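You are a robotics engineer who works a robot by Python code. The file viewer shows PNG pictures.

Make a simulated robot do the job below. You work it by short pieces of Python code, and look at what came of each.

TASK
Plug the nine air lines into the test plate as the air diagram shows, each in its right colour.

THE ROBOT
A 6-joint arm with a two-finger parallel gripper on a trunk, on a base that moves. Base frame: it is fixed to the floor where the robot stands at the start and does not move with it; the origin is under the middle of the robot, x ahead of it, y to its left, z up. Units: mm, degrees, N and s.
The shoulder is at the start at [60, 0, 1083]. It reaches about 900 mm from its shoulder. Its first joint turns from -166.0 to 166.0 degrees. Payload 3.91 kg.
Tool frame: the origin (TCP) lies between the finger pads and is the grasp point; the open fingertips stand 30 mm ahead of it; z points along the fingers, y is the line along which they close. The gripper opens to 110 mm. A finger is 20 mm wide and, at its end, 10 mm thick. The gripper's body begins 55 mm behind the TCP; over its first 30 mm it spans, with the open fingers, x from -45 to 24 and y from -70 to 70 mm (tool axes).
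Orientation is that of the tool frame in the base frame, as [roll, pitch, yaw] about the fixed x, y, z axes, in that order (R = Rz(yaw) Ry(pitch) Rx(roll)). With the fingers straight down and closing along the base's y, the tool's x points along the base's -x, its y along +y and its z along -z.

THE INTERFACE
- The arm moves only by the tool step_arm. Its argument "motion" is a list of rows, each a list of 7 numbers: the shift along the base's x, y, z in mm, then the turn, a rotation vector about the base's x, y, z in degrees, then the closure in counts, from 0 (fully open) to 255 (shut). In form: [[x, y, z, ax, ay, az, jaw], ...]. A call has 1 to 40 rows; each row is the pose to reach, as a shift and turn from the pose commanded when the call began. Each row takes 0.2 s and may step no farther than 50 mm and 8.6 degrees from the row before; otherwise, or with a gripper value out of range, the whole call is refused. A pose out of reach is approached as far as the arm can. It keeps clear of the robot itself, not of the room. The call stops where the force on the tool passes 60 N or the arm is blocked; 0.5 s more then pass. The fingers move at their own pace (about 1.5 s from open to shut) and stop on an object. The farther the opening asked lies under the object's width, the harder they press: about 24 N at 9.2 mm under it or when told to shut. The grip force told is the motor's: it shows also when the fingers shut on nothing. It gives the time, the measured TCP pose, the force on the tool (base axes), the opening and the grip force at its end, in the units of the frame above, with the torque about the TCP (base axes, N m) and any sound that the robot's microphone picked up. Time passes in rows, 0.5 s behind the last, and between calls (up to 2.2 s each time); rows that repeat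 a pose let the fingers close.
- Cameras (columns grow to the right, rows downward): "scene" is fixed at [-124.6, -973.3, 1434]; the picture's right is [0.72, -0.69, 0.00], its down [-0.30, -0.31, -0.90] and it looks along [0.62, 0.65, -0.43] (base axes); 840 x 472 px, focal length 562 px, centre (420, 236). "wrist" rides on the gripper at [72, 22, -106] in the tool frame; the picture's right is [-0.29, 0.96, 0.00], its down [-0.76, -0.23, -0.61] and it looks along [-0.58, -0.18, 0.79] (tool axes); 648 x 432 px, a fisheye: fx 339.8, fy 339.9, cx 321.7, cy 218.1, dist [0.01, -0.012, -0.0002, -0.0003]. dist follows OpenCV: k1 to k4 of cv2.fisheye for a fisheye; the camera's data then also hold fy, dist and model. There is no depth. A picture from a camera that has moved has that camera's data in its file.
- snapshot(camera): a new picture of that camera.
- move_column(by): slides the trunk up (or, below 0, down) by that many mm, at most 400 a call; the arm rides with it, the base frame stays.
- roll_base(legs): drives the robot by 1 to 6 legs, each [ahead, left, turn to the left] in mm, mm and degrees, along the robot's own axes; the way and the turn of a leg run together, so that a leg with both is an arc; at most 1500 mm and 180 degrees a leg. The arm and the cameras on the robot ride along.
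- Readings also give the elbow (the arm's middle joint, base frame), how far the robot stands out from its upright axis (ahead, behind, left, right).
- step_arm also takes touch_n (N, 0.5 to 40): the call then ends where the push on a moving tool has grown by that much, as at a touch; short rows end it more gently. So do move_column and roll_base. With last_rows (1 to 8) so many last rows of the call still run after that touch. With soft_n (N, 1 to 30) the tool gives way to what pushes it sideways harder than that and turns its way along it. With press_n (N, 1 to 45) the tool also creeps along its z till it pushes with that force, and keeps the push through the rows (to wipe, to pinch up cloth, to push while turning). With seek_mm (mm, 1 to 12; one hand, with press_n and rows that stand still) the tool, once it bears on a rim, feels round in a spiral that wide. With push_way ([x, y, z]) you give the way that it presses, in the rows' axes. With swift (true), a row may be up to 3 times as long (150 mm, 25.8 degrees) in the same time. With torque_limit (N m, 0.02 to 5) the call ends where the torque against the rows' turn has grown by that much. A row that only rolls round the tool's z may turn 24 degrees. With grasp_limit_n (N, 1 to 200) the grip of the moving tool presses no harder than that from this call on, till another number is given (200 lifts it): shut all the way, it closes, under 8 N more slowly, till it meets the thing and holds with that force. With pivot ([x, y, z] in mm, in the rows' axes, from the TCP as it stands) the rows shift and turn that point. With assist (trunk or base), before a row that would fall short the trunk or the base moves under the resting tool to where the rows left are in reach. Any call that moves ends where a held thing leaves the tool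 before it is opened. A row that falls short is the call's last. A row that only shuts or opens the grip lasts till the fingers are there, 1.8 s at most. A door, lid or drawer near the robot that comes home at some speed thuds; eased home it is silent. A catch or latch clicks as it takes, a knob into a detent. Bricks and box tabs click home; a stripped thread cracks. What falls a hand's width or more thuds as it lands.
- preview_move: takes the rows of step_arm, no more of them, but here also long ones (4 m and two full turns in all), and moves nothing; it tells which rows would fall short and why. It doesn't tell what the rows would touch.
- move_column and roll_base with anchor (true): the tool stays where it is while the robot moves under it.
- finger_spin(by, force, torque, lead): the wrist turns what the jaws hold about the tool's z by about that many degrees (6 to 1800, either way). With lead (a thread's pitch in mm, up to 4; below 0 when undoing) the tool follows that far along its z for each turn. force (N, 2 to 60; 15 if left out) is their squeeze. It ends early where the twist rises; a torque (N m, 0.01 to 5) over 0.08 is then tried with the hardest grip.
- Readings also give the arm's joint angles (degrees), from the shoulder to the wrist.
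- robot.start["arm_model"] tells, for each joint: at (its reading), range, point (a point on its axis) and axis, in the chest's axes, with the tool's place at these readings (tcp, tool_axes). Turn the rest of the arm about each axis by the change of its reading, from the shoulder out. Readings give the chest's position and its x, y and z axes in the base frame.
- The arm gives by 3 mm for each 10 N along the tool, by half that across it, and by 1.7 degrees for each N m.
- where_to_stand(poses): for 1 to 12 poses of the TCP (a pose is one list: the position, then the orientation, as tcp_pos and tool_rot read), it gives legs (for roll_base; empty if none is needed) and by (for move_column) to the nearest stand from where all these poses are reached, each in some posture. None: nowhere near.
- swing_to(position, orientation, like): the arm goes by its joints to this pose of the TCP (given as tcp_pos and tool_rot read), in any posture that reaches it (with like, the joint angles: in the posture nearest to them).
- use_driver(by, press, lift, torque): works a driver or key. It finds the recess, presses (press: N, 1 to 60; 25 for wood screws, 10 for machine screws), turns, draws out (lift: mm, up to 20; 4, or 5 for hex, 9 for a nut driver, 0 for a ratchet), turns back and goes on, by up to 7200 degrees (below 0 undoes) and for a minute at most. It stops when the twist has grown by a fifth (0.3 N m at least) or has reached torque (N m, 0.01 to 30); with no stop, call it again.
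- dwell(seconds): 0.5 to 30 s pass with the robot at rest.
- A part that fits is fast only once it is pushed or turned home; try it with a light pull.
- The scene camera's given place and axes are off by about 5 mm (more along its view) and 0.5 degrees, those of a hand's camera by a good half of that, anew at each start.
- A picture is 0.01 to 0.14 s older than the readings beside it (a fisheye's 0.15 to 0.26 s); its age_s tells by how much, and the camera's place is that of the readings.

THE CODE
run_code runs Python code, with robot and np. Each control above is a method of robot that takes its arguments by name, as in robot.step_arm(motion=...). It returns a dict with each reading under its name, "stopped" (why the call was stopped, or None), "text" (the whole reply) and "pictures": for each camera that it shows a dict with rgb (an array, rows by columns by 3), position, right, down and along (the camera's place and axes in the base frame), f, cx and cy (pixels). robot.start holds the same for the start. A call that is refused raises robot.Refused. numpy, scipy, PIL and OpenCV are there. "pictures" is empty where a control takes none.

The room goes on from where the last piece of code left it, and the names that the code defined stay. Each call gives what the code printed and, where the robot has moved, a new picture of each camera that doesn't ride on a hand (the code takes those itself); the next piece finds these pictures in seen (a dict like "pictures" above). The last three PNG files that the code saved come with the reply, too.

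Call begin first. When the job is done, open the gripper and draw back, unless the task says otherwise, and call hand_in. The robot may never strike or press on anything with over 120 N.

Request:
begin()

```text
The code runs in /workdir/runs/start0.
time: 0.0
tcp_pos: [244.7, 233.3, 1214.6]
tool_rot: [179.9, 0.0, 180.0]
contact_force: [-0.7, 0.1, -0.7]
ft_torque: [-0.01, -0.03, -0.01]
opening: 109.9
grasp_force: 0.1
joint angles: [-51.5, -1.3, 0.0, 90.5, 0.0, 90.8, 51.5]
elbow: [38.3, -30.0, 1444.7]
trunk travel left (down, up): [-523.0, 67.0]
robot x, y, heading: [-3.7, 0.1, -0.1]
stands out: [300.0, 296.0, 304.0, 296.0]
chest position: [0.0, 0.8, 1081.7]
chest axes: [[1.0, 0.0, 0.0], [0.0, 1.0, -0.0007], [0.0, 0.0007, 1.0]]
at 0 s; pictures: scene
```

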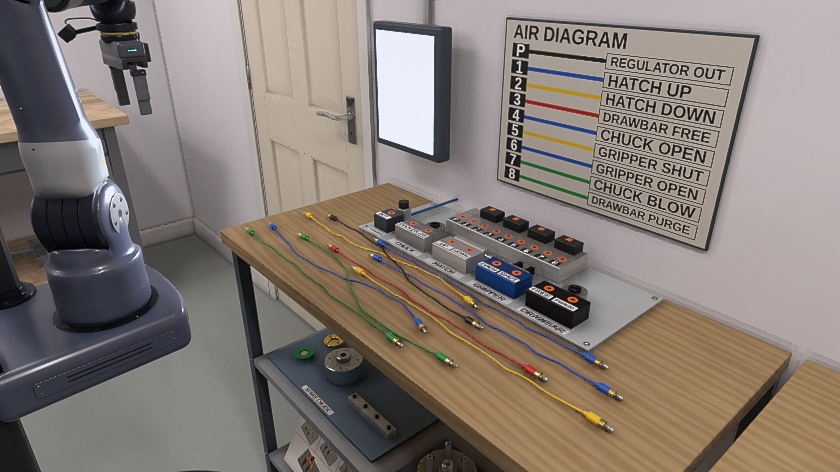

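```python
import json
from PIL import Image
print({k:(v if k not in('pictures',) else None) for k,v in robot.start.items()})
r=robot.snapshot(camera='scene'); print(r.keys())
p=r['pictures']['scene']; print({k:v for k,v in p.items() if k!='rgb'})
Image.fromarray(p['rgb']).resize((1680,944),Image.LANCZOS).save('scene.png')
r=robot.snapshot(camera='wrist')
p=r['pictures']['wrist']; print({k:v for k,v in p.items() if k!='rgb'})
Image.fromarray(p['rgb']).save('wrist.png')
```

```text
{'stopped': None, 'text': 'time: 0.0\ntcp_pos: [244.7, 233.3, 1214.6]\ntool_rot: [179.9, 0.0, 180.0]\ncontact_force: [-0.7, 0.1, -0.7]\nft_torque: [-0.01, -0.03, -0.01]\nopening: 109.9\ngrasp_force: 0.1\njoint angles: [-51.5, -1.3, 0.0, 90.5, 0.0, 90.8, 51.5]\nelbow: [38.3, -30.0, 1444.7]\ntrunk travel left (down, up): [-523.0, 67.0]\nrobot x, y, heading: [-3.7, 0.1, -0.1]\nstands out: [300.0, 296.0, 304.0, 296.0]\nchest position: [0.0, 0.8, 1081.7]\nchest axes: [[1.0, 0.0, 0.0], [0.0, 1.0, -0.0007], [0.0, 0.0007, 1.0]]', 'time': 0.0, 'tcp_pos': [244.7, 233.3, 1214.6], 'tool_rot': [179.9, 0.0, 180.0], 'contact_force': [-0.7, 0.1, -0.7], 'ft_torque': [-0.01, -0.03, -0.01], 'opening': 109.9, 'grasp_force': 0.1, 'joint angles': [-51.5, -1.3, 0.0, 90.5, 0.0, 90.8, 51.5], 'elbow': [38.3, -30.0, 1444.7], 'trunk travel left (down, up)': [-523.0, 67.0], 'robot x, y, heading': [-3.7, 0.1, -0.1], 'stands out': [300.0, 296.0, 304.0, 296.0], 'chest position': [0.0, 0.8, 1081.7], 'chest axes': [[1.0, 0.0, 0.0], [0.0, 1.0, -0.0007], [0.0, 0.0007, 1.0]], 'pictures': None, 'arm_model': {'at': [-51.5, -1.31, 0.0, 90.54, 0.0, 90.77, 51.49], 'range': [[-164.0, 164.0], [-84.0, 118.0], [0.0, 0.0], [2.0, 152.0], [-164.0, 164.0], [-115.0, 115.0], [-172.0, 172.0]], 'point': [[60.0, -0.7, -165.5], [60.0, -0.8, 0.2], [58.5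, -2.8, 109.3], [36.2, -31.1, 363.4], [103.4, 53.4, 334.9], [245.6, 232.2, 338.1], [245.6, 232.3, 268.1]], 'axis': [[0.0, 0.0007, -1.0], [-0.7826, 0.6226, 0.0005], [0.0, 0.0, 0.0], [-0.7826, 0.6226, 0.0005], [0.6225, 0.7825, 0.014], [-0.7826, 0.6226, 0.0004], [0.0, 0.0007, -1.0]], 'slides': [False, False, False, False, False, False, False], 'tcp': [245.6, 232.3, 133.1], 'tool_axes': [[-1.0, -0.0001, 0.0], [-0.0001, 1.0, 0.0007], [0.0, 0.0007, -1.0]]}}
dict_keys(['stopped', 'text', 'taken', 'pictures'])
{'position': array([-124.6, -973.3, 1434. ]), 'right': array([ 0.7239, -0.6899,  0.    ]), 'down': array([-0.2952, -0.3097, -0.9039]), 'along': array([ 0.6236,  0.6543, -0.4278]), 'f': 561.5, 'cx': 420.0, 'cy': 236.0, 'age_s': 0.058}
{'position': array([ 172.4,  256.7, 1322.2]), 'right': array([ 0.2915,  0.9566, -0.0012]), 'down': array([ 0.759 , -0.2305,  0.6089]), 'along': array([ 0.5822, -0.1784, -0.7932]), 'f': 339.8, 'cx': 321.7, 'cy': 218.1, 'fy': 339.9, 'dist': array([ 0.01  , -0.012 , -0.0002, -0.0003]), 'model': 'fisheye', 'age_s': 0.164}
at 0 s; pictures: scene.png, wrist.png
```

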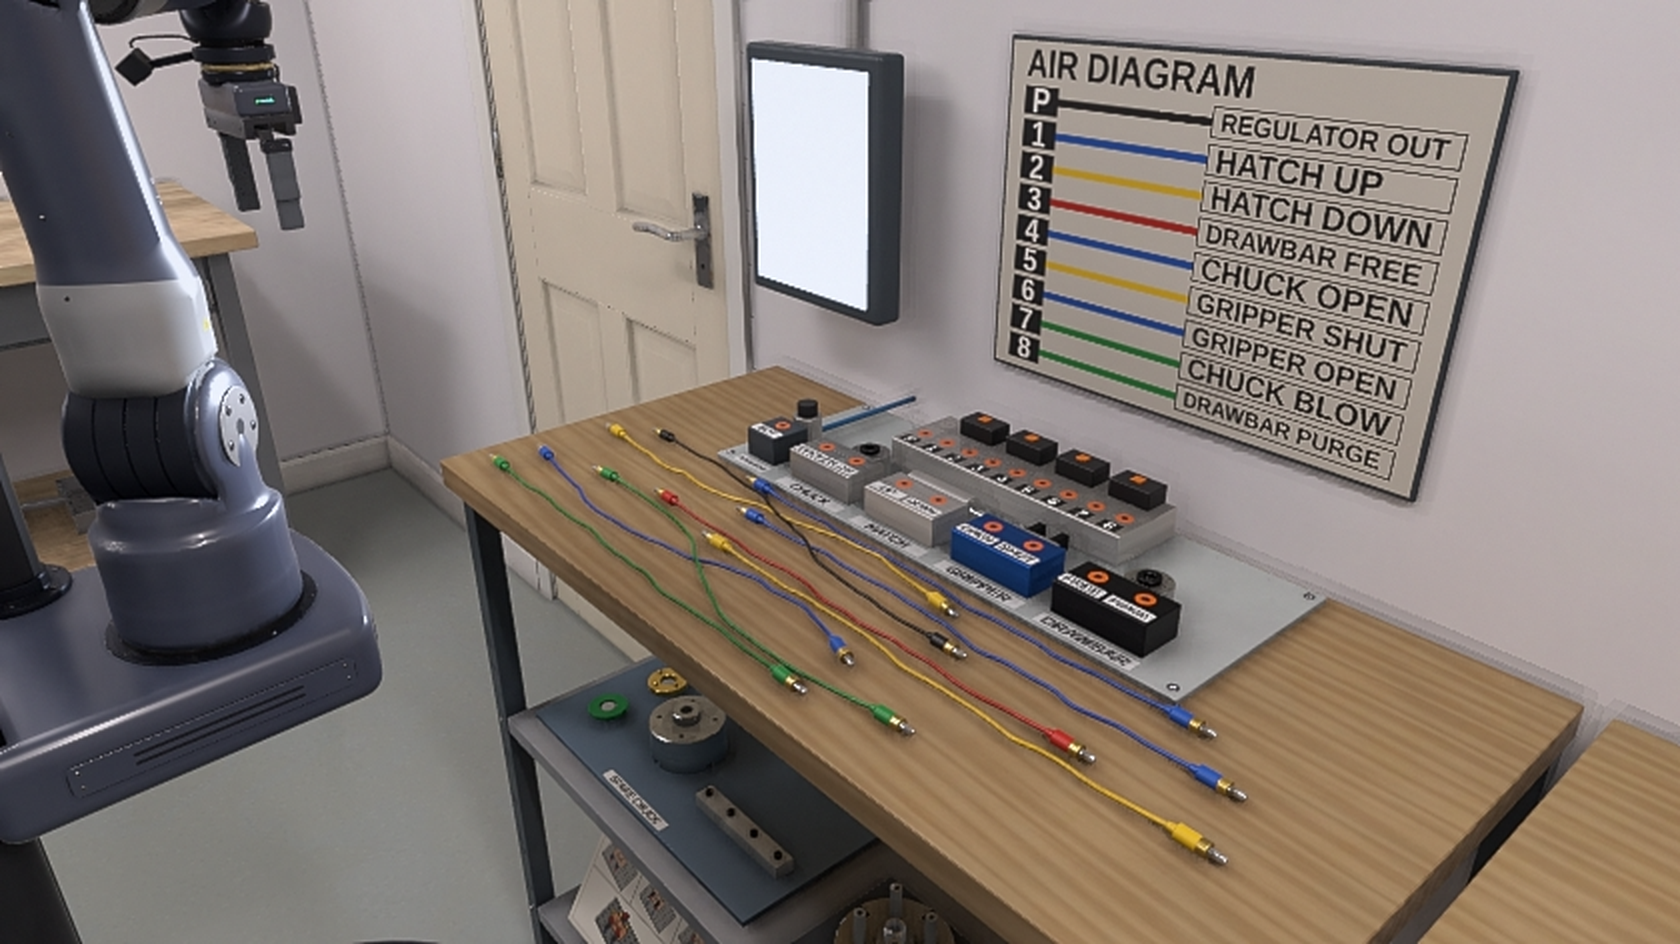

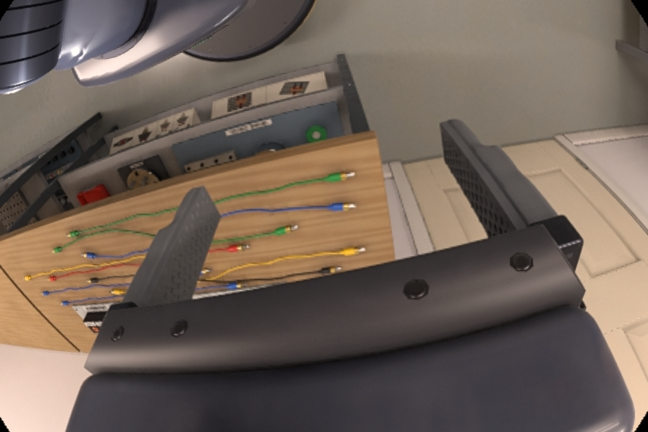

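```python
import cv2, pickle
from scipy.spatial.transform import Rotation as Rot
from scipy.optimize import least_squares
np.set_printoptions(precision=2,suppress=True,linewidth=160)
def camR(p): return np.array([p['right'],p['down'],p['along']]).T
def ray(p,uv):
    u,v=uv
    x=(u-p['cx'])/p['f']; y=(v-p['cy'])/p.get('fy',p['f'])
    if p.get('model')=='fisheye':
        td=np.hypot(x,y); th=td; k=p['dist']
        for _ in range(10):
            th=td/(1+k[0]*th**2+k[1]*th**4+k[2]*th**6+k[3]*th**8)
        d=np.array([np.sin(th)*x/max(td,1e-9),np.sin(th)*y/max(td,1e-9),np.cos(th)])
    else:
        d=np.array([x,y,1.]); d/=np.linalg.norm(d)
    d=camR(p)@d
    return np.array(p['position'],float),d/np.linalg.norm(d)
def proj(p,P):
    P=np.asarray(P,float); q=(P-np.array(p['position']))@camR(p)
    if p.get('model')=='fisheye':
        r=np.hypot(q[...,0],q[...,1]); th=np.arctan2(r,q[...,2]); k=p['dist']
        td=th*(1+k[0]*th**2+k[1]*th**4+k[2]*th**6+k[3]*th**8); s=td/np.maximum(r,1e-9)
        return np.stack([p['cx']+p['f']*q[...,0]*s,p['cy']+p['fy']*q[...,1]*s],-1)
    return np.stack([p['cx']+p['f']*q[...,0]/q[...,2],p['cy']+p['f']*q[...,1]/q[...,2]],-1)
def onz(p,uv,z):
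    o,d=ray(p,uv); return o+d*(z-o[2])/d[2]
def tri(obs):
    A=np.zeros((3,3));b=np.zeros(3);rs=[]
    for p,uv in obs:
        o,d=ray(p,uv); M=np.eye(3)-np.outer(d,d); A+=M;b+=M@o; rs.append((o,M))
    X=np.linalg.solve(A,b)
    return X,np.array([np.linalg.norm(M@(X-o)) for o,M in rs])
S0=robot.snapshot(camera='scene')['pictures']['scene']; W0=p
for a,b in [((221,232),(375,132)),((250,231),(337,177)),((273,226),(337,207)),((308,215),(351,251)),((592,417),(28,277))]:
    print(tri([(S0,a),(W0,b)]))
```

```text
(array([386.42, 274.62, 850.32]), array([0.27, 0.27]))
(array([431.68, 201.39, 866.52]), array([4.44, 4.44]))
(array([485.52, 186.38, 868.22]), array([4.46, 4.46]))
(array([586.07, 185.01, 869.2 ]), array([5.01, 5.01]))
(array([ 464.36, -703.85,  869.21]), array([0.14, 0.14]))
at 0 s; pictures: none, as the robot has not moved
```

```python
for n,uv,z in [('bench c1',(221,232),858),('c2',(390,183),858),('c3',(791,353),858),('plate1',(359,226),862),('plate2',(588,350),862),('plate3',(663,298),862),
 ('OUT',(391,213),900),('chuck1',(414,224),900),('chuck2',(428,230),900),('hatch1',(452,242),900),('h2',(469,250),900),('g1',(496,263),900),('g2',(517,273),900),('d1',(549,289),900),('d2',(573,300),900),('P',(463,216),900),('8',(562,259),900)]:
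    print(n,onz(S0,uv,z))
for n,uv in [('g',(250,231)),('b',(273,226)),('g',(303,237)),('y',(308,215)),('k',(333,217)),('r',(334,248)),('b',(380,243)),('b',(377,258)),('y',(359,271)),('g',(393,338)),('g',(443,358)),('b',(419,323)),('y',(470,300)),('k',(470,321)),('r',(531,370)),('b',(590,359)),('b',(605,389)),('y',(592,417))]:
    print(n,onz(S0,uv,866))
im=Image.fromarray(S0['rgb']).crop((350,180,680,360)).resize((1650,900),Image.BICUBIC); im.save('a.png')
```

```text
bench c1 [380.02 258.38 858.  ]
c2 [906.01 238.29 858.  ]
c3 [ 848.  -848.1  858. ]
plate1 [639.84  47.55 862.  ]
plate2 [ 605.47 -613.06  862.  ]
plate3 [ 855.77 -624.71  862.  ]
OUT [692.99 -13.16 900.  ]
chuck1 [688.75 -99.66 900.  ]
chuck2 [ 688.99 -146.03  900.  ]
hatch1 [ 683.13 -226.64  900.  ]
h2 [ 681.03 -277.99  900.  ]
g1 [ 676.95 -354.58  900.  ]
g2 [ 674.38 -409.33  900.  ]
d1 [ 668.46 -487.74  900.  ]
d2 [ 667.31 -539.71  900.  ]
P [ 806.18 -146.53  900.  ]
8 [ 788.23 -436.64  900.  ]
g [426.23 198.46 866.  ]
b [481.53 186.19 866.  ]
g [500.05  81.59 866.  ]
y [582.16 185.05 866.  ]
k [621.02 130.16 866.  ]
r [518.73 -16.28 866.  ]
b [610.65 -68.28 866.  ]
b [ 557.91 -121.08  866.  ]
y [ 493.16 -140.39  866.  ]
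g [ 388.87 -367.67  866.  ]
g [ 411.48 -464.85  866.  ]
b [ 452.12 -365.6   866.  ]
y [ 575.64 -376.69  866.  ]
k [ 522.61 -424.06  866.  ]
r [ 489.95 -581.39  866.  ]
b [ 581.63 -630.59  866.  ]
b [ 534.04 -684.62  866.  ]
y [ 467.9  -702.29  866.  ]
at 0 s; pictures: a.png
```

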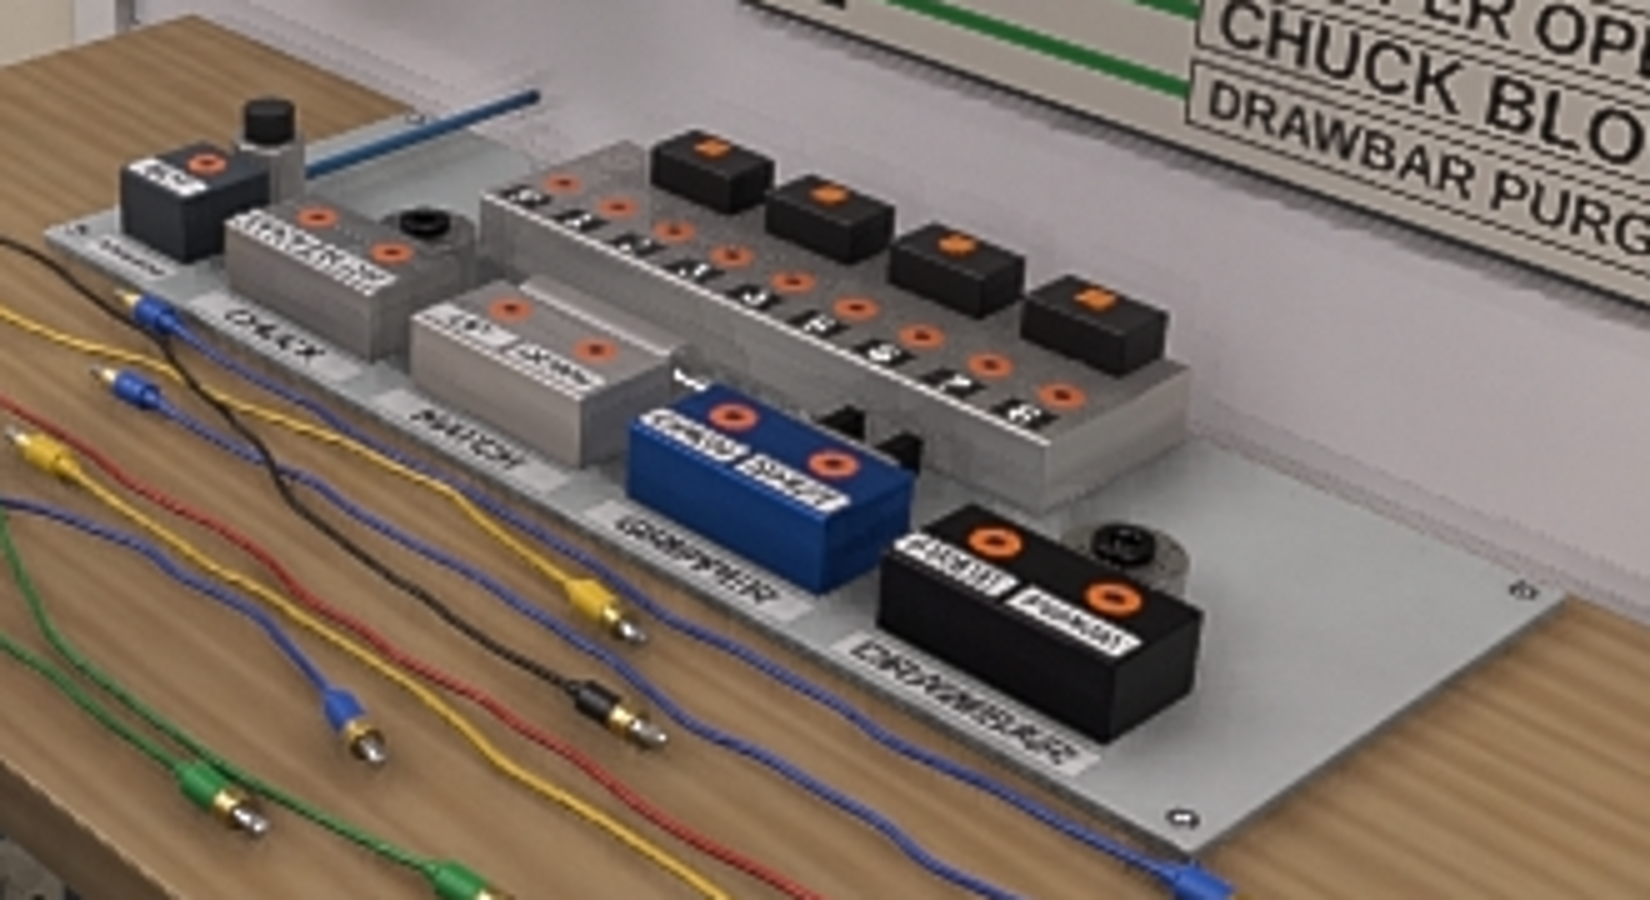

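```python
AM=robot.start['arm_model']
def R_of(rpy): return Rot.from_euler('xyz',rpy,degrees=True).as_matrix()
def rpy_of(R): return Rot.from_matrix(R).as_euler('xyz',degrees=True)
def fk_chest(q,full=False):
    R=np.eye(3);t=np.zeros(3);pts=[]
    for i in range(7):
        a=np.array(AM['axis'][i]);pp=np.array(AM['point'][i])
        pts.append(R@pp+t)
        if np.linalg.norm(a)<.5: continue
        Ri=Rot.from_rotvec(a/np.linalg.norm(a)*np.radians(q[i]-AM['at'][i])).as_matrix()
        t=t+R@(pp-Ri@pp); R=R@Ri
    P=R@np.array(AM['tcp'])+t; Rt=R@np.array(AM['tool_axes']).T
    return (P,Rt,np.array(pts)) if full else (P,Rt)
ST={}
def upd(r):
    global ST
    if 'tcp_pos' in r: ST=r
    return r
def brief(r):
    print('t',r['time'],'tcp',r['tcp_pos'],r['tool_rot'],'F',r['contact_force'],'T',r['ft_torque'],'open',r['opening'],'gf',r['grasp_force'],'q',r['joint angles'],'STOP' if r['stopped'] else '',r['stopped'] or '')
print(fk_chest([0,0,0,90,0,90,0],True))
r=upd(robot.roll_base(legs=[[0,-270,0]])); print(r['text'])
```

```text
(array([366.06,  -1.02, 129.2 ]), array([[-1.,  0.,  0.],
       [ 0.,  1.,  0.],
       [ 0.,  0., -1.]]), array([[  60.  ,   -0.7 , -165.5 ],
       [  60.01,   -0.81,    0.2 ],
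       [  60.07,   -0.91,  109.33],
       [  30.  ,   -1.14,  364.2 ],
       [ 137.55,   -1.12,  334.2 ],
       [ 366.03,   -1.1 ,  334.2 ],
       [ 366.06,   -1.02,  264.2 ]]))
time: 2.0
tcp_pos: [246.0, -31.3, 1215.2]
tool_rot: [-180.0, 0.0, 180.0]
contact_force: [-0.1, 0.4, 0.3]
ft_torque: [-0.02, 0.03, 0.03]
opening: 109.9
grasp_force: 0.1
joint angles: [-51.5, -1.3, 0.0, 90.5, 0.0, 90.8, 51.5]
elbow: [36.6, -297.6, 1445.8]
trunk travel left (down, up): [-523.0, 67.0]
robot x, y, heading: [1.7, -268.6, -0.4]
stands out: [300.0, 296.0, 305.0, 296.0]
chest position: [0.0, -263.9, 1082.3]
chest axes: [[1.0, 0.0, 0.0], [0.0, 1.0, -0.0011], [0.0, 0.0011, 1.0]]
at 2 s; pictures: scene
```

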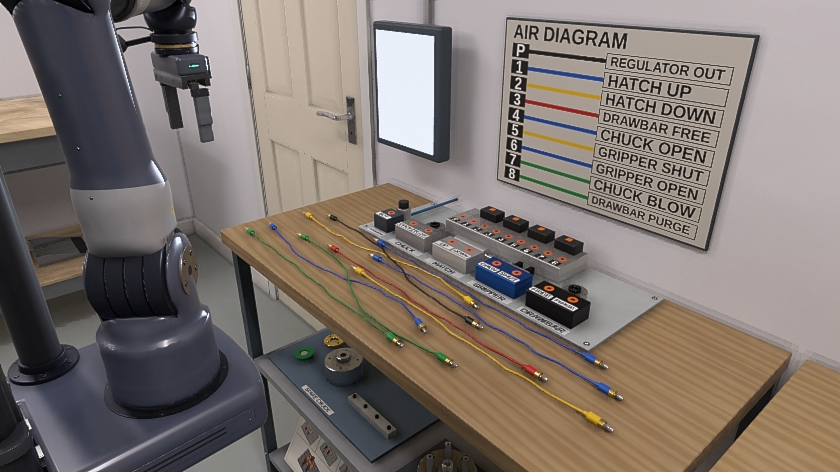

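```python
JAW=0
def cur():
    return np.array(ST['tcp_pos'],float),R_of(ST['tool_rot'])
def chest():
    return np.array(ST['chest position'],float),np.array(ST['chest axes'],float).T
QR=np.array(AM['range'],float)
def ik(P,R,q0=None,ch=None):
    c,Rc=chest() if ch is None else ch
    Pc=Rc.T@(np.array(P)-c); Rr=Rc.T@R
    q0=np.array(ST['joint angles'] if q0 is None else q0,float)
    idx=[0,1,3,4,5,6]
    def f(x):
        q=np.zeros(7);q[idx]=x
        p,r=fk_chest(q)
        return np.r_[p-Pc,200*Rot.from_matrix(r@Rr.T).as_rotvec()]
    lo=QR[idx,0];hi=QR[idx,1]
    s=least_squares(f,np.clip(q0[idx],lo+.01,hi-.01),bounds=(lo,hi),max_nfev=60)
    q=np.zeros(7);q[idx]=s.x
    return q,np.linalg.norm(s.fun)
def mkrows(wps,step=40,astep=7,jaw=None,P0=None,R0=None):
    # wps: list of (P,R) absolute
    if P0 is None: P0,R0=cur()
    rows=[];Pa,Ra=P0,R0
    for w in wps:
        Pb=np.array(w[0],float);Rb=Ra if w[1] is None else w[1]
        rv=Rot.from_matrix(Rb@Ra.T).as_rotvec()
        n=max(1,int(np.ceil(max(np.linalg.norm(Pb-Pa)/step,np.degrees(np.linalg.norm(rv))/astep))))
        for i in range(1,n+1):
            Pi=Pa+(Pb-Pa)*i/n;Ri=Rot.from_rotvec(rv*i/n).as_matrix()@Ra
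            rows.append((Pi,Ri))
        Pa,Ra=Pb,Rb
    return rows
def torows(poses,P0,R0,jaw):
    return [[*map(float,P-P0),*map(float,Rot.from_matrix(R@R0.T).as_rotvec(degrees=True)),int(jaw)] for P,R in poses]
def go(wps,step=40,astep=7,jaw=None,hold=0,quiet=False,**kw):
    global JAW
    if jaw is not None: JAW=jaw
    poses=mkrows(wps,step,astep); poses+= [poses[-1]]*hold
    while poses:
        ch,poses=poses[:40],poses[40:]
        P0,R0=cur()
        r=upd(robot.step_arm(motion=torows(ch,P0,R0,JAW),**kw))
        if r['stopped']: break
    if not quiet or r['stopped']: brief(r)
    return r
def snap(cam='wrist'):
    return robot.snapshot(camera=cam)['pictures'][cam]
RD=R_of([180,0,180])
def Rz(a): return Rot.from_euler('z',a,degrees=True).as_matrix()
def Ry(a): return Rot.from_euler('y',a,degrees=True).as_matrix()
def Rx(a): return Rot.from_euler('x',a,degrees=True).as_matrix()
def ortho(p,z,xr,yr,s=2):
    # top view: up=+x, left=+y
    xs=np.arange(xr[1],xr[0],-1/s);ys=np.arange(yr[1],yr[0],-1/s)
    X,Y=np.meshgrid(xs,ys,indexing='ij')
    uv=proj(p,np.stack([X,Y,np.full_like(X,z)],-1)).astype(np.float32)
    return cv2.remap(p['rgb'],uv[...,0],uv[...,1],cv2.INTER_CUBIC)
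def save(im,n,scale=1):
    I=Image.fromarray(np.ascontiguousarray(im))
    if scale!=1: I=I.resize((int(I.width*scale),int(I.height*scale)),Image.BICUBIC)
    I.save(n)
r=go([([450,-100,1150],RD)]); print(r['text']); print(r['pictures'].keys())
SV=[]
SV.append((snap(),dict(ST)))
r=go([([650,-100,1060],RD)])
SV.append((snap(),dict(ST)))
save(SV[0][0]['rgb'][::-1,::-1],'a.png',2);save(SV[1][0]['rgb'][::-1,::-1],'b.png',2)
```

```text
t 4.2 tcp [447.1, -101.8, 1152.4] [-180.0, 0.0, 180.0] F [0.0, -0.4, 0.2] T [-0.03, 0.04, -0.02] open 109.9 gf 0.1 q [-22.9, 19.3, 0.0, 79.0, 0.0, 81.7, 22.9]  
time: 4.2
tcp_pos: [447.1, -101.8, 1152.4]
tool_rot: [-180.0, 0.0, 180.0]
contact_force: [0.0, -0.4, 0.2]
ft_torque: [-0.03, 0.04, -0.02]
opening: 109.9
grasp_force: 0.1
joint angles: [-22.9, 19.3, 0.0, 79.0, 0.0, 81.7, 22.9]
elbow: [144.7, -231.4, 1435.7]
joints allow a turn about the tool's z of: [150.0, -190.0]
trunk travel left (down, up): [-523.0, 67.0]
robot x, y, heading: [1.7, -268.6, -0.4]
stands out: [498.0, 296.0, 296.0, 296.0]
chest position: [0.5, -264.2, 1082.3]
chest axes: [[1.0, -0.0001, -0.0004], [0.0001, 1.0, -0.0007], [0.0004, 0.0007, 1.0]]
dict_keys([])
t 5.9 tcp [653.5, -97.8, 1058.4] [-179.9, -0.3, 179.9] F [-1.1, 0.5, -0.6] T [0.0, 0.02, 0.01] open 109.9 gf 0.0 q [-15.7, 55.2, 0.0, 38.5, 0.0, 86.5, 15.7]
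at 6 s; pictures: scene, a.png, b.png
```

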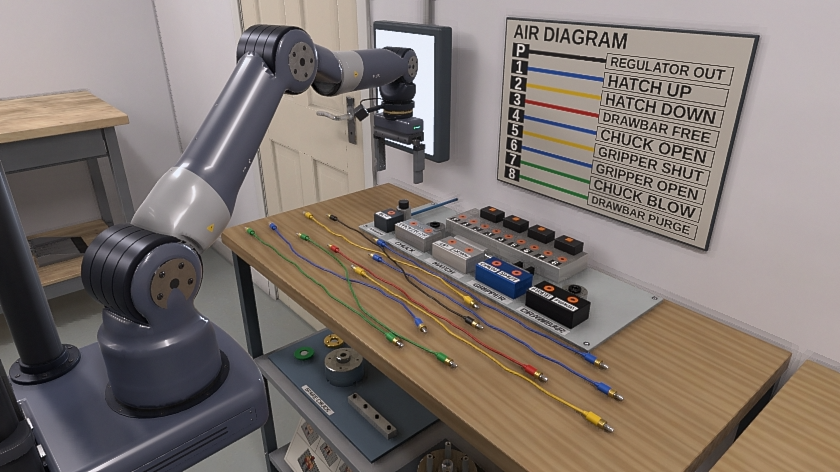

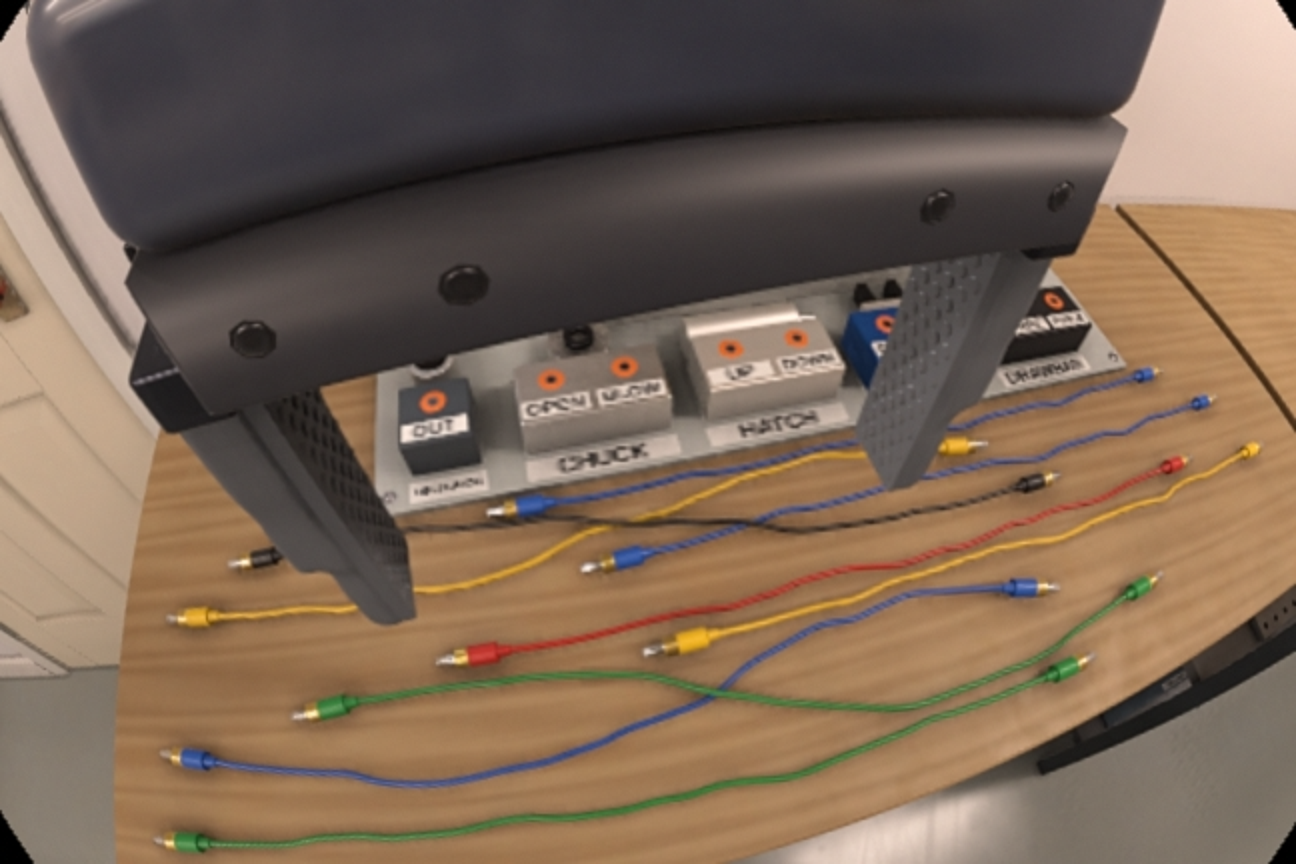

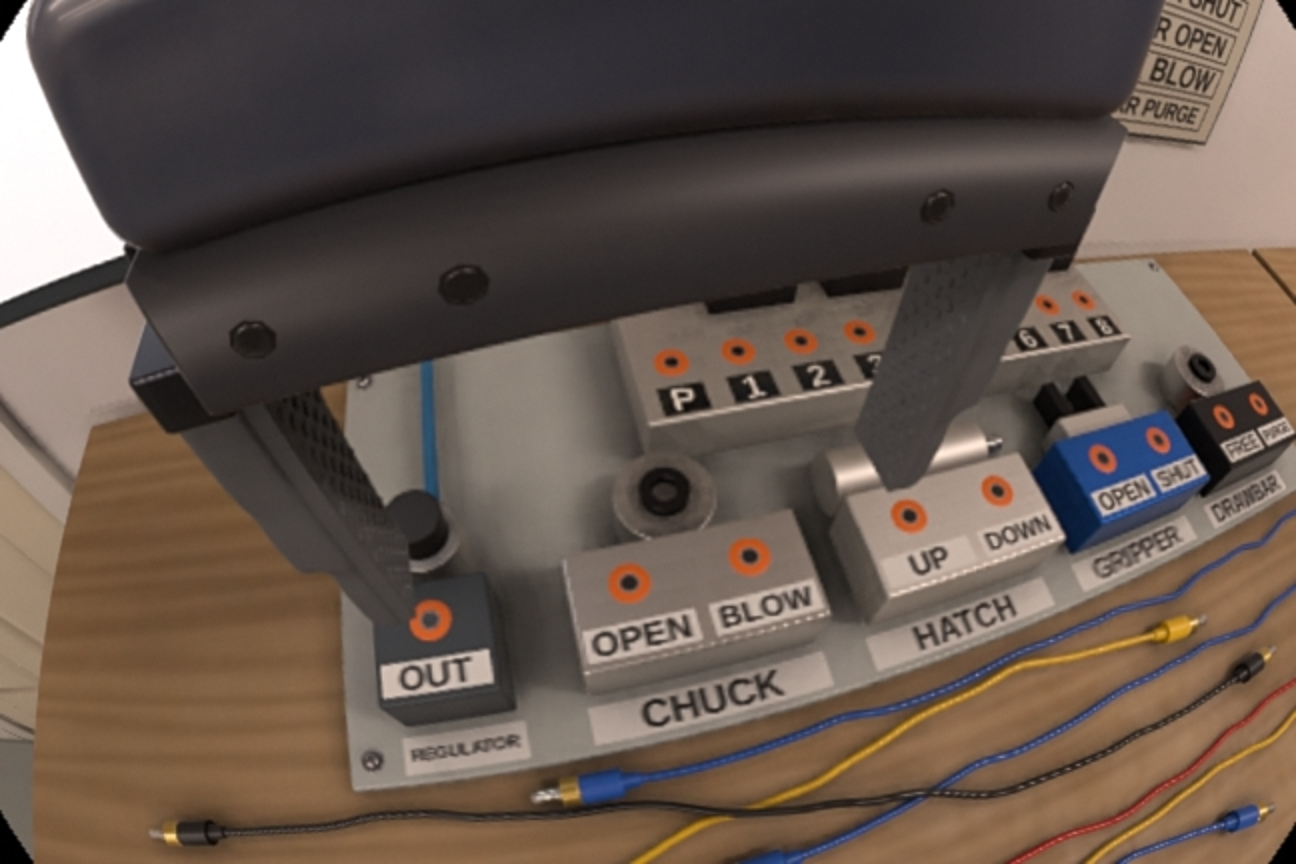

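```python
def look(P,R,**kw):
    r=go([(P,R)],hold=3,quiet=True,**kw)
    r=upd(robot.dwell(seconds=0.5))
    p=snap(); p['st']=dict(ST); p['st'].pop('pictures',None)
    return p
SV=[]
poses=[([690,-60,1020],Rz(0)@RD),([700,-200,1020],RD),([700,-330,1020],RD),([680,-470,1020],RD),
([680,-420,1020],Rz(-35)@RD),([700,-280,1020],Rz(30)@RD),([720,-150,1020],Rz(35)@Ry(-15)@RD),([760,-220,1010],Ry(-20)@RD),([760,-380,1010],Ry(-20)@RD),
([720,-330,1000],Ry(-40)@RD),([660,-420,1000],Ry(-35)@RD),([660,-150,1000],Ry(-35)@RD),([680,-280,1040],Rz(-80)@RD),([680,-280,1040],Rz(0)@RD),([680,-280,1040],Rz(80)@RD)]
for P,R in poses:
    q,e=ik(P,R); print(P,q,round(e,1))
```

```text
[690, -60, 1020] [-18.11  67.21   0.    22.15  -0.01  90.58  18.11] 0.0
[700, -200, 1020] [-5.85 62.17  0.   31.94  0.   85.82  5.84] 0.0
[700, -330, 1020] [ 5.79 62.16  0.   31.97  0.02 85.81 -5.8 ] 0.0
[680, -470, 1020] [ 18.34  64.55   0.    27.36   0.03  88.03 -18.34] 0.0
[680, -420, 1020] [14.06 61.22  0.   33.78  0.03 84.94 20.93] 0.0
[700, -280, 1020] [  1.32  61.44   0.    33.35   0.01  85.14 -31.33] 0.0
[720, -150, 1020] [ -7.87  58.02   0.    41.09   7.34  67.58 -29.15] 0.0
[760, -220, 1010] [-4.13 60.64  0.   38.78 -1.61 60.57  4.67] 0.0
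[760, -380, 1010] [ 10.36  62.47   0.    35.24   4.    62.58 -11.58] 0.0
[720, -330, 1000] [  7.01  48.23   0.    71.07  12.51  21.31 -17.05] 0.0
[660, -420, 1000] [ 17.86  43.96   0.    76.83  22.62  27.29 -35.08] 0.0
[660, -150, 1000] [-13.5   42.6    0.    79.3  -18.54  24.93  28.04] 0.0
[680, -280, 1040] [ 1.37 56.4   0.   39.43  0.01 84.1  78.63] 0.0
[680, -280, 1040] [ 1.36 56.38  0.   39.47  0.01 84.08 -1.37] 0.0
[680, -280, 1040] [  1.37  56.37   0.    39.5    0.01  84.06 -81.38] 0.0
at 6 s; pictures: none, as the robot has not moved
```

```python
for P,R in poses:
    SV.append(look(P,R)); print(ST['tcp_pos'],ST['tool_rot'],ST['contact_force'])
pickle.dump(SV,open('SV.pkl','wb'))
def sheet(ps,n,cols=3,scale=1):
    ims=[p['rgb'][::-1,::-1] if isinstance(p,dict) else p for p in ps]
    while len(ims)%cols: ims.append(np.zeros_like(ims[0]))
    save(np.vstack([np.hstack(ims[i:i+cols]) for i in range(0,len(ims),cols)]),n,scale)
sheet(SV[:9],'a.png'); sheet(SV[9:],'b.png')
```

```text
[689.9, -61.6, 1021.0] [179.8, 0.0, -179.9] [1.3, -0.5, 0.4]
[699.7, -199.4, 1017.8] [-179.9, 0.5, -180.0] [-0.1, -0.4, -0.4]
[699.3, -330.0, 1020.7] [-179.8, -0.4, 180.0] [-1.0, -0.2, 0.7]
[681.0, -469.3, 1021.0] [179.9, 0.1, 180.0] [0.8, -0.3, 0.5]
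[678.8, -419.8, 1019.1] [-179.7, 0.0, 145.2] [0.3, 0.0, -0.2]
[700.5, -281.6, 1020.7] [179.8, -0.3, -150.5] [0.2, -0.5, -0.8]
[719.9, -149.8, 1018.6] [179.8, 15.2, -144.4] [-1.0, -0.7, 0.4]
[760.0, -219.0, 1010.0] [-179.9, 20.2, 179.7] [-0.9, 0.5, -0.8]
[760.5, -379.2, 1009.7] [-179.9, 20.2, 179.7] [0.0, -0.2, 1.3]
[719.8, -331.0, 1000.2] [-180.0, 39.3, -179.8] [0.2, 0.1, 0.5]
[658.6, -422.5, 1001.8] [-179.9, 35.6, -179.7] [0.0, 0.6, 0.3]
[658.8, -146.9, 999.7] [-180.0, 34.9, -180.0] [0.2, 0.5, -1.3]
[682.2, -279.5, 1038.1] [180.0, 0.0, 99.7] [-0.1, -0.2, 0.0]
[679.6, -281.3, 1041.3] [179.9, -0.2, -179.8] [-0.3, 0.1, 0.1]
[680.9, -279.7, 1039.3] [180.0, 0.3, -99.9] [-0.6, -0.7, 0.8]
at 44 s; pictures: scene, a.png, b.png
```

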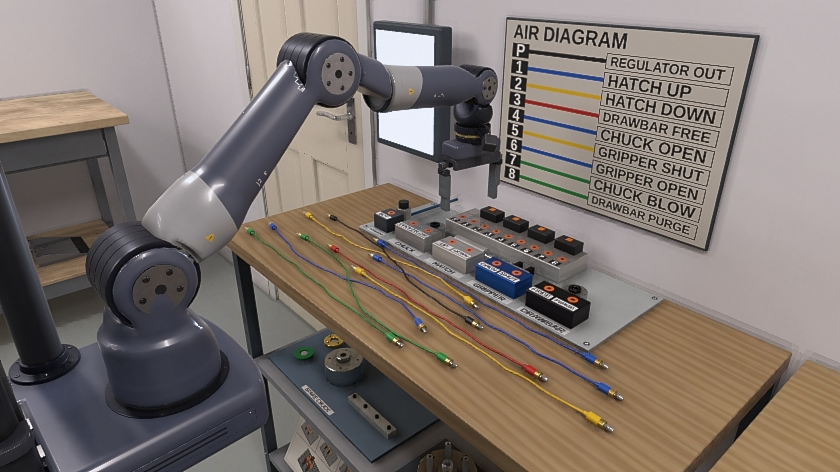

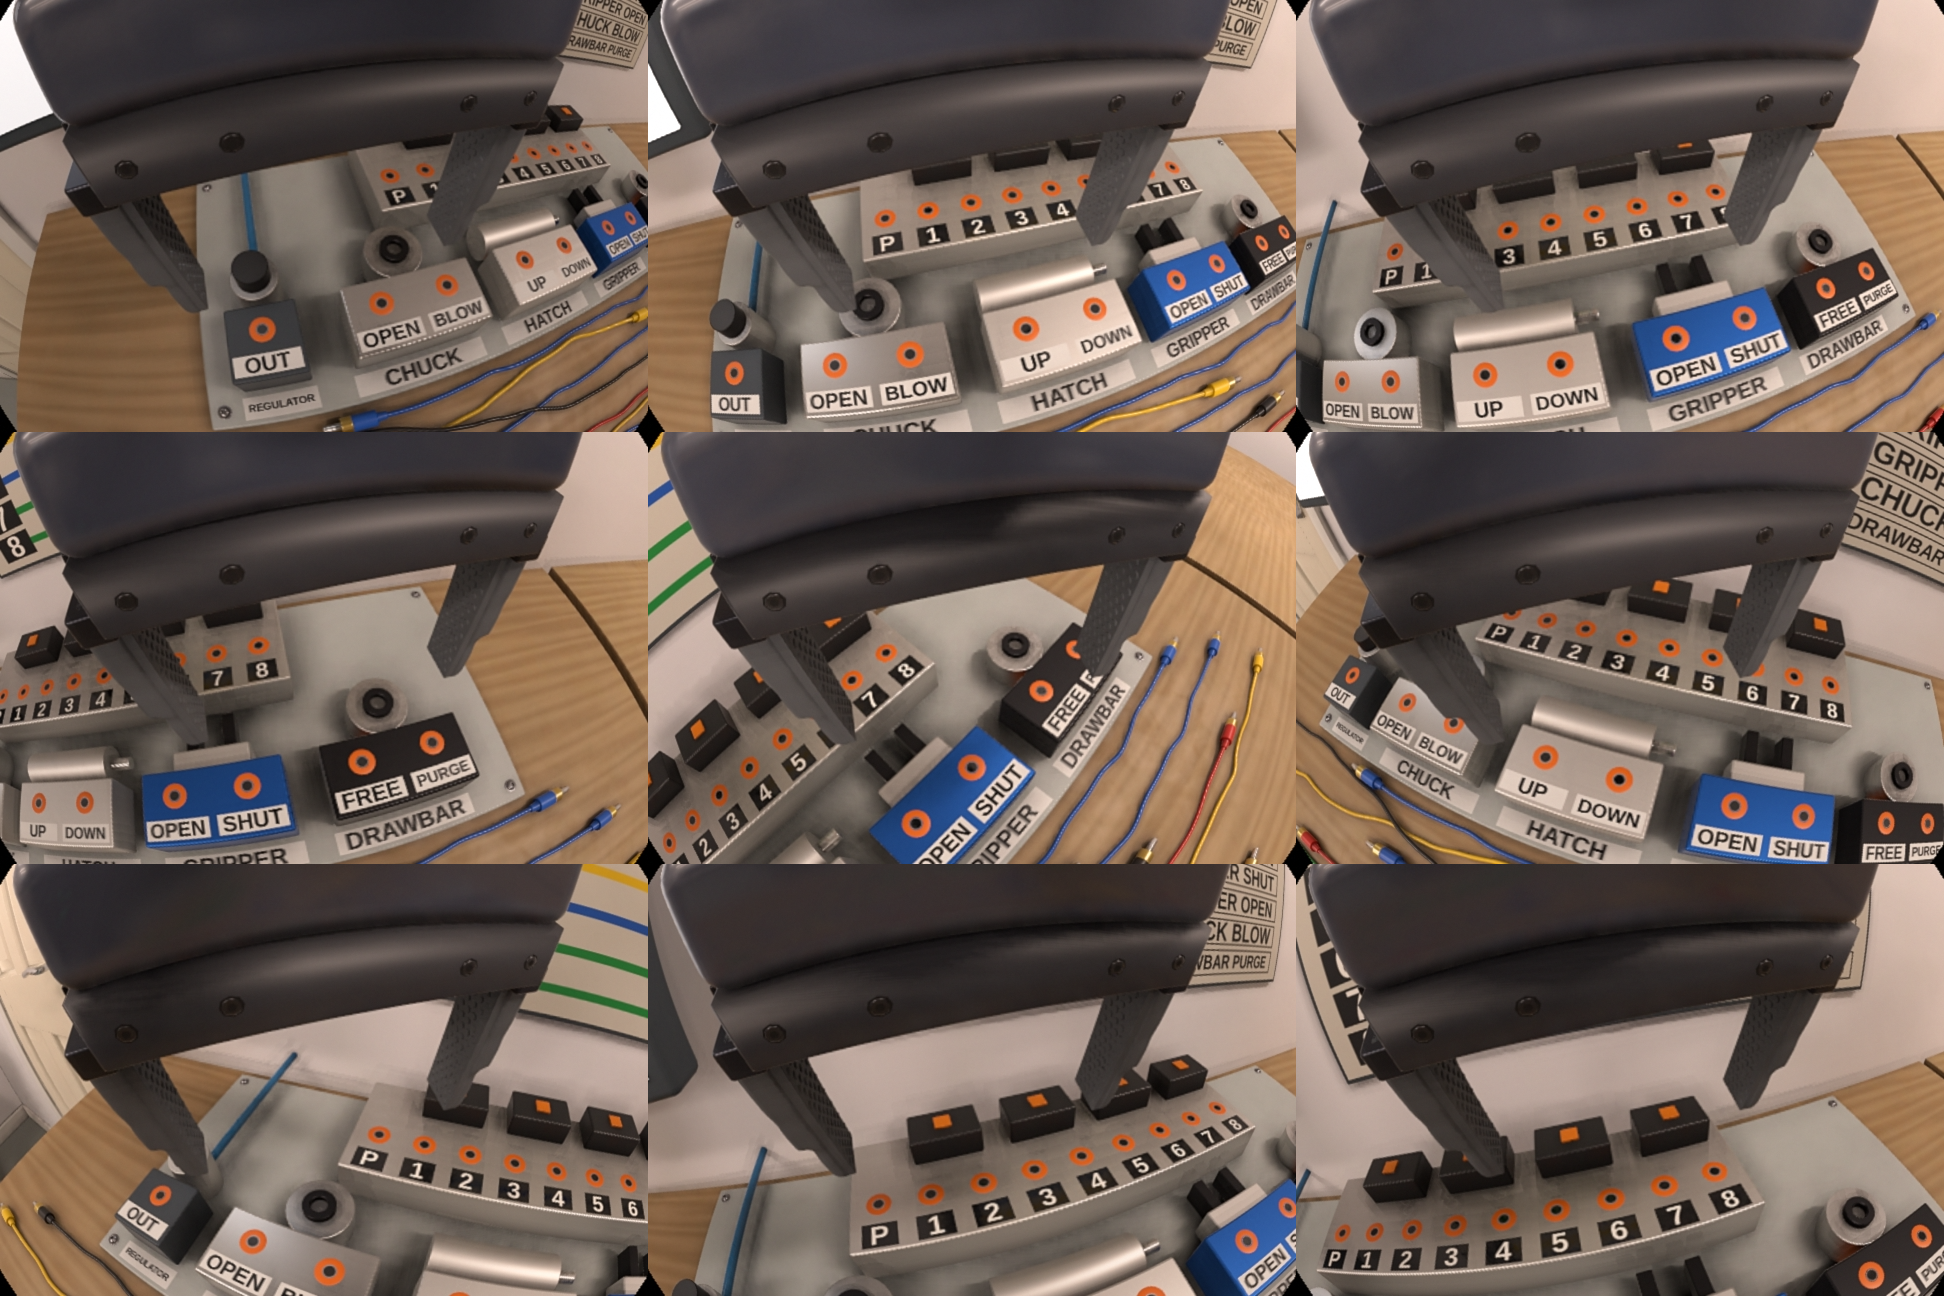

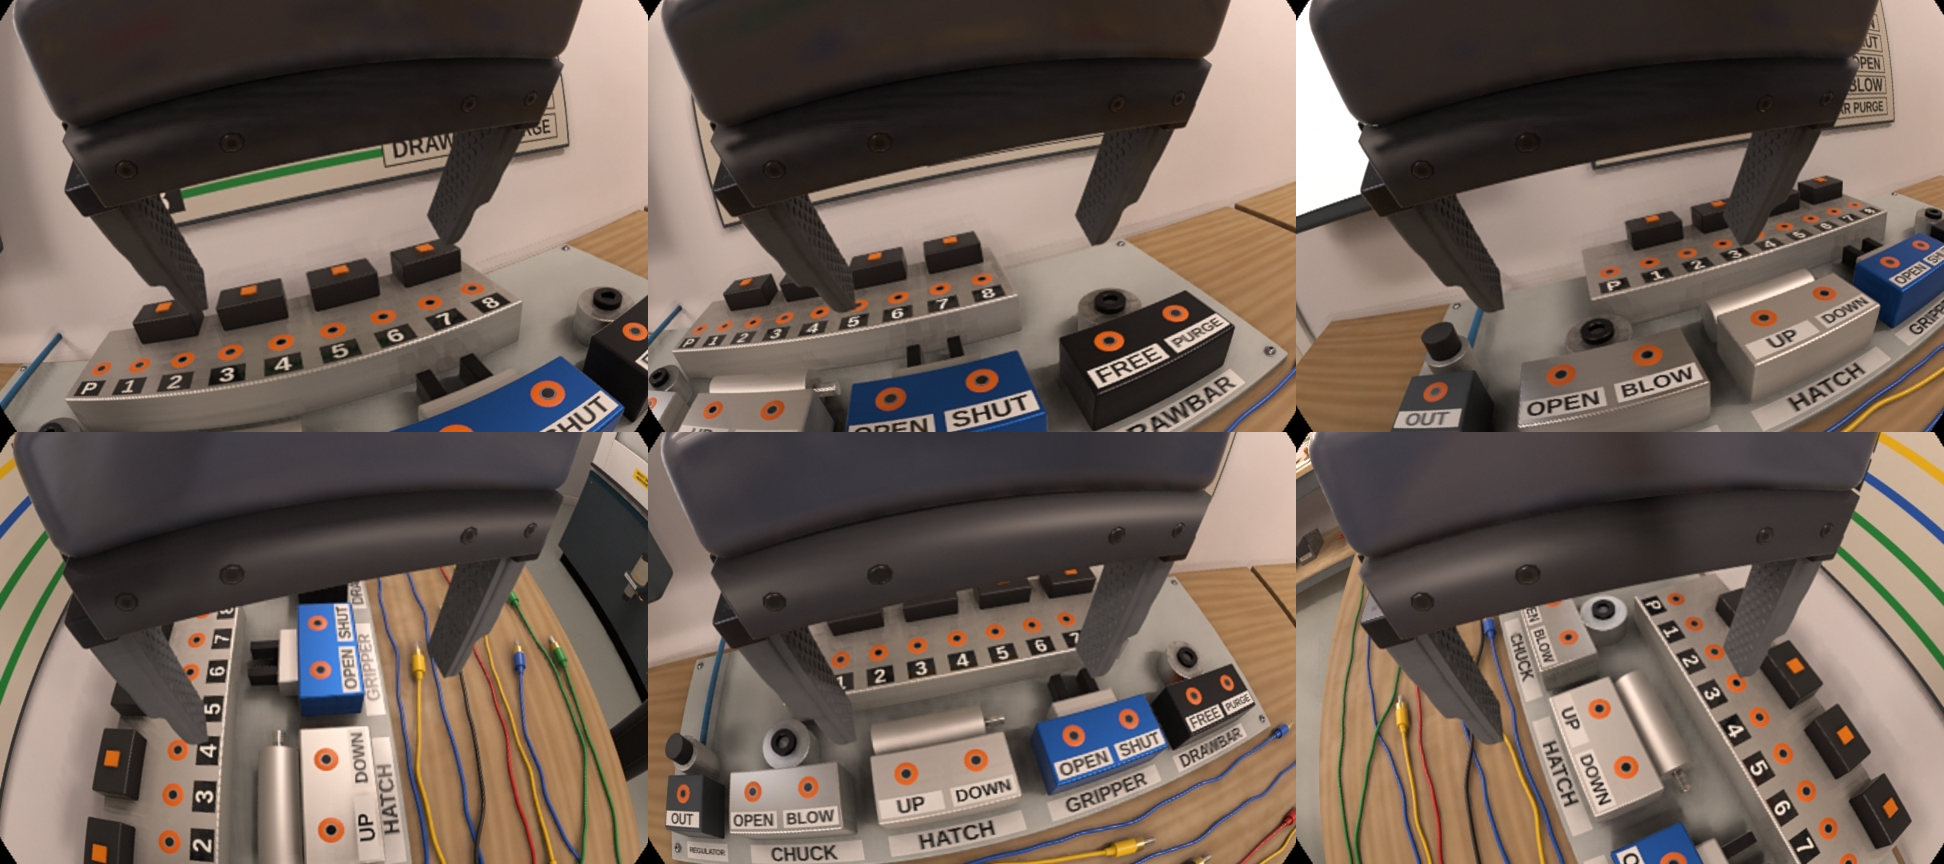

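```python
PN=['P','1','2','3','4','5','6','7','8','OUT','C_OPEN','C_BLOW','H_UP','H_DOWN','G_OPEN','G_SHUT','D_FREE','D_PURGE']
def rings(p,minA=25):
    rgb=p['rgb'];big=cv2.resize(rgb,None,fx=3,fy=3,interpolation=cv2.INTER_CUBIC).astype(float)
    R_,G_,B_=big[...,0],big[...,1],big[...,2]
    sc=(R_-G_)/(R_+10)
    m=((sc>0.37)&(R_>110)&(G_>B_-5)).astype(np.uint8)
    cs,h=cv2.findContours(m,cv2.RETR_CCOMP,cv2.CHAIN_APPROX_NONE)
    out=[]
    for i,c in enumerate(cs):
        if h[0][i][3]!=-1 or len(c)<30 or h[0][i][2]==-1: continue
        e=cv2.fitEllipse(c);A=cv2.contourArea(c);Ae=np.pi*e[1][0]*e[1][1]/4
        if A/9<minA or abs(A/Ae-1)>0.04: continue
        t=np.radians(e[2]);d=c[:,0]-np.array(e[0]);u=(d[:,0]*np.cos(t)+d[:,1]*np.sin(t))/(e[1][0]/2);v=(-d[:,0]*np.sin(t)+d[:,1]*np.cos(t))/(e[1][1]/2)
        if np.std(np.hypot(u,v))>0.045: continue
        out.append(((e[0][0]+.5)/3-.5,(e[0][1]+.5)/3-.5,max(e[1])/3))
    return out
PT0=np.array([[806-18*i/8,-146.5-290*i/8,895] for i in range(9)]+[[693,-13,900],[689,-100,900],[689,-146,900],[683,-227,900],[681,-278,900],[677,-355,900],[674,-409,900],[668,-488,900],[667,-540,900]],float)
for k in [1,2,7,13]:
    print(k,[onz(SV[k],r[:2],900)[:2].round(0).tolist() for r in rings(SV[k])])
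```

```text
1 [[793.0, -451.0], [802.0, -303.0], [804.0, -266.0], [807.0, -229.0], [809.0, -191.0], [811.0, -154.0], [669.0, -553.0], [672.0, -500.0], [677.0, -420.0], [680.0, -367.0], [685.0, -286.0], [688.0, -233.0], [693.0, -152.0], [696.0, -99.0], [702.0, -11.0]]
2 [[791.0, -448.0], [793.0, -411.0], [795.0, -374.0], [798.0, -337.0], [800.0, -300.0], [802.0, -263.0], [810.0, -151.0], [667.0, -550.0], [670.0, -497.0], [675.0, -417.0], [678.0, -363.0], [683.0, -283.0], [687.0, -230.0], [695.0, -95.0], [691.0, -149.0]]
7 [[790.0, -448.0], [792.0, -411.0], [794.0, -374.0], [796.0, -337.0], [799.0, -300.0], [801.0, -263.0], [803.0, -226.0], [806.0, -189.0], [808.0, -151.0], [674.0, -417.0], [677.0, -364.0]]
13 [[794.0, -410.0], [796.0, -373.0], [798.0, -336.0], [801.0, -299.0], [803.0, -262.0], [805.0, -225.0], [807.0, -188.0], [668.0, -549.0], [671.0, -496.0], [676.0, -416.0], [680.0, -363.0], [684.0, -283.0], [687.0, -230.0], [692.0, -149.0], [695.0, -96.0], [700.0, -9.0]]
at 44 s; pictures: none, as the robot has not moved
```

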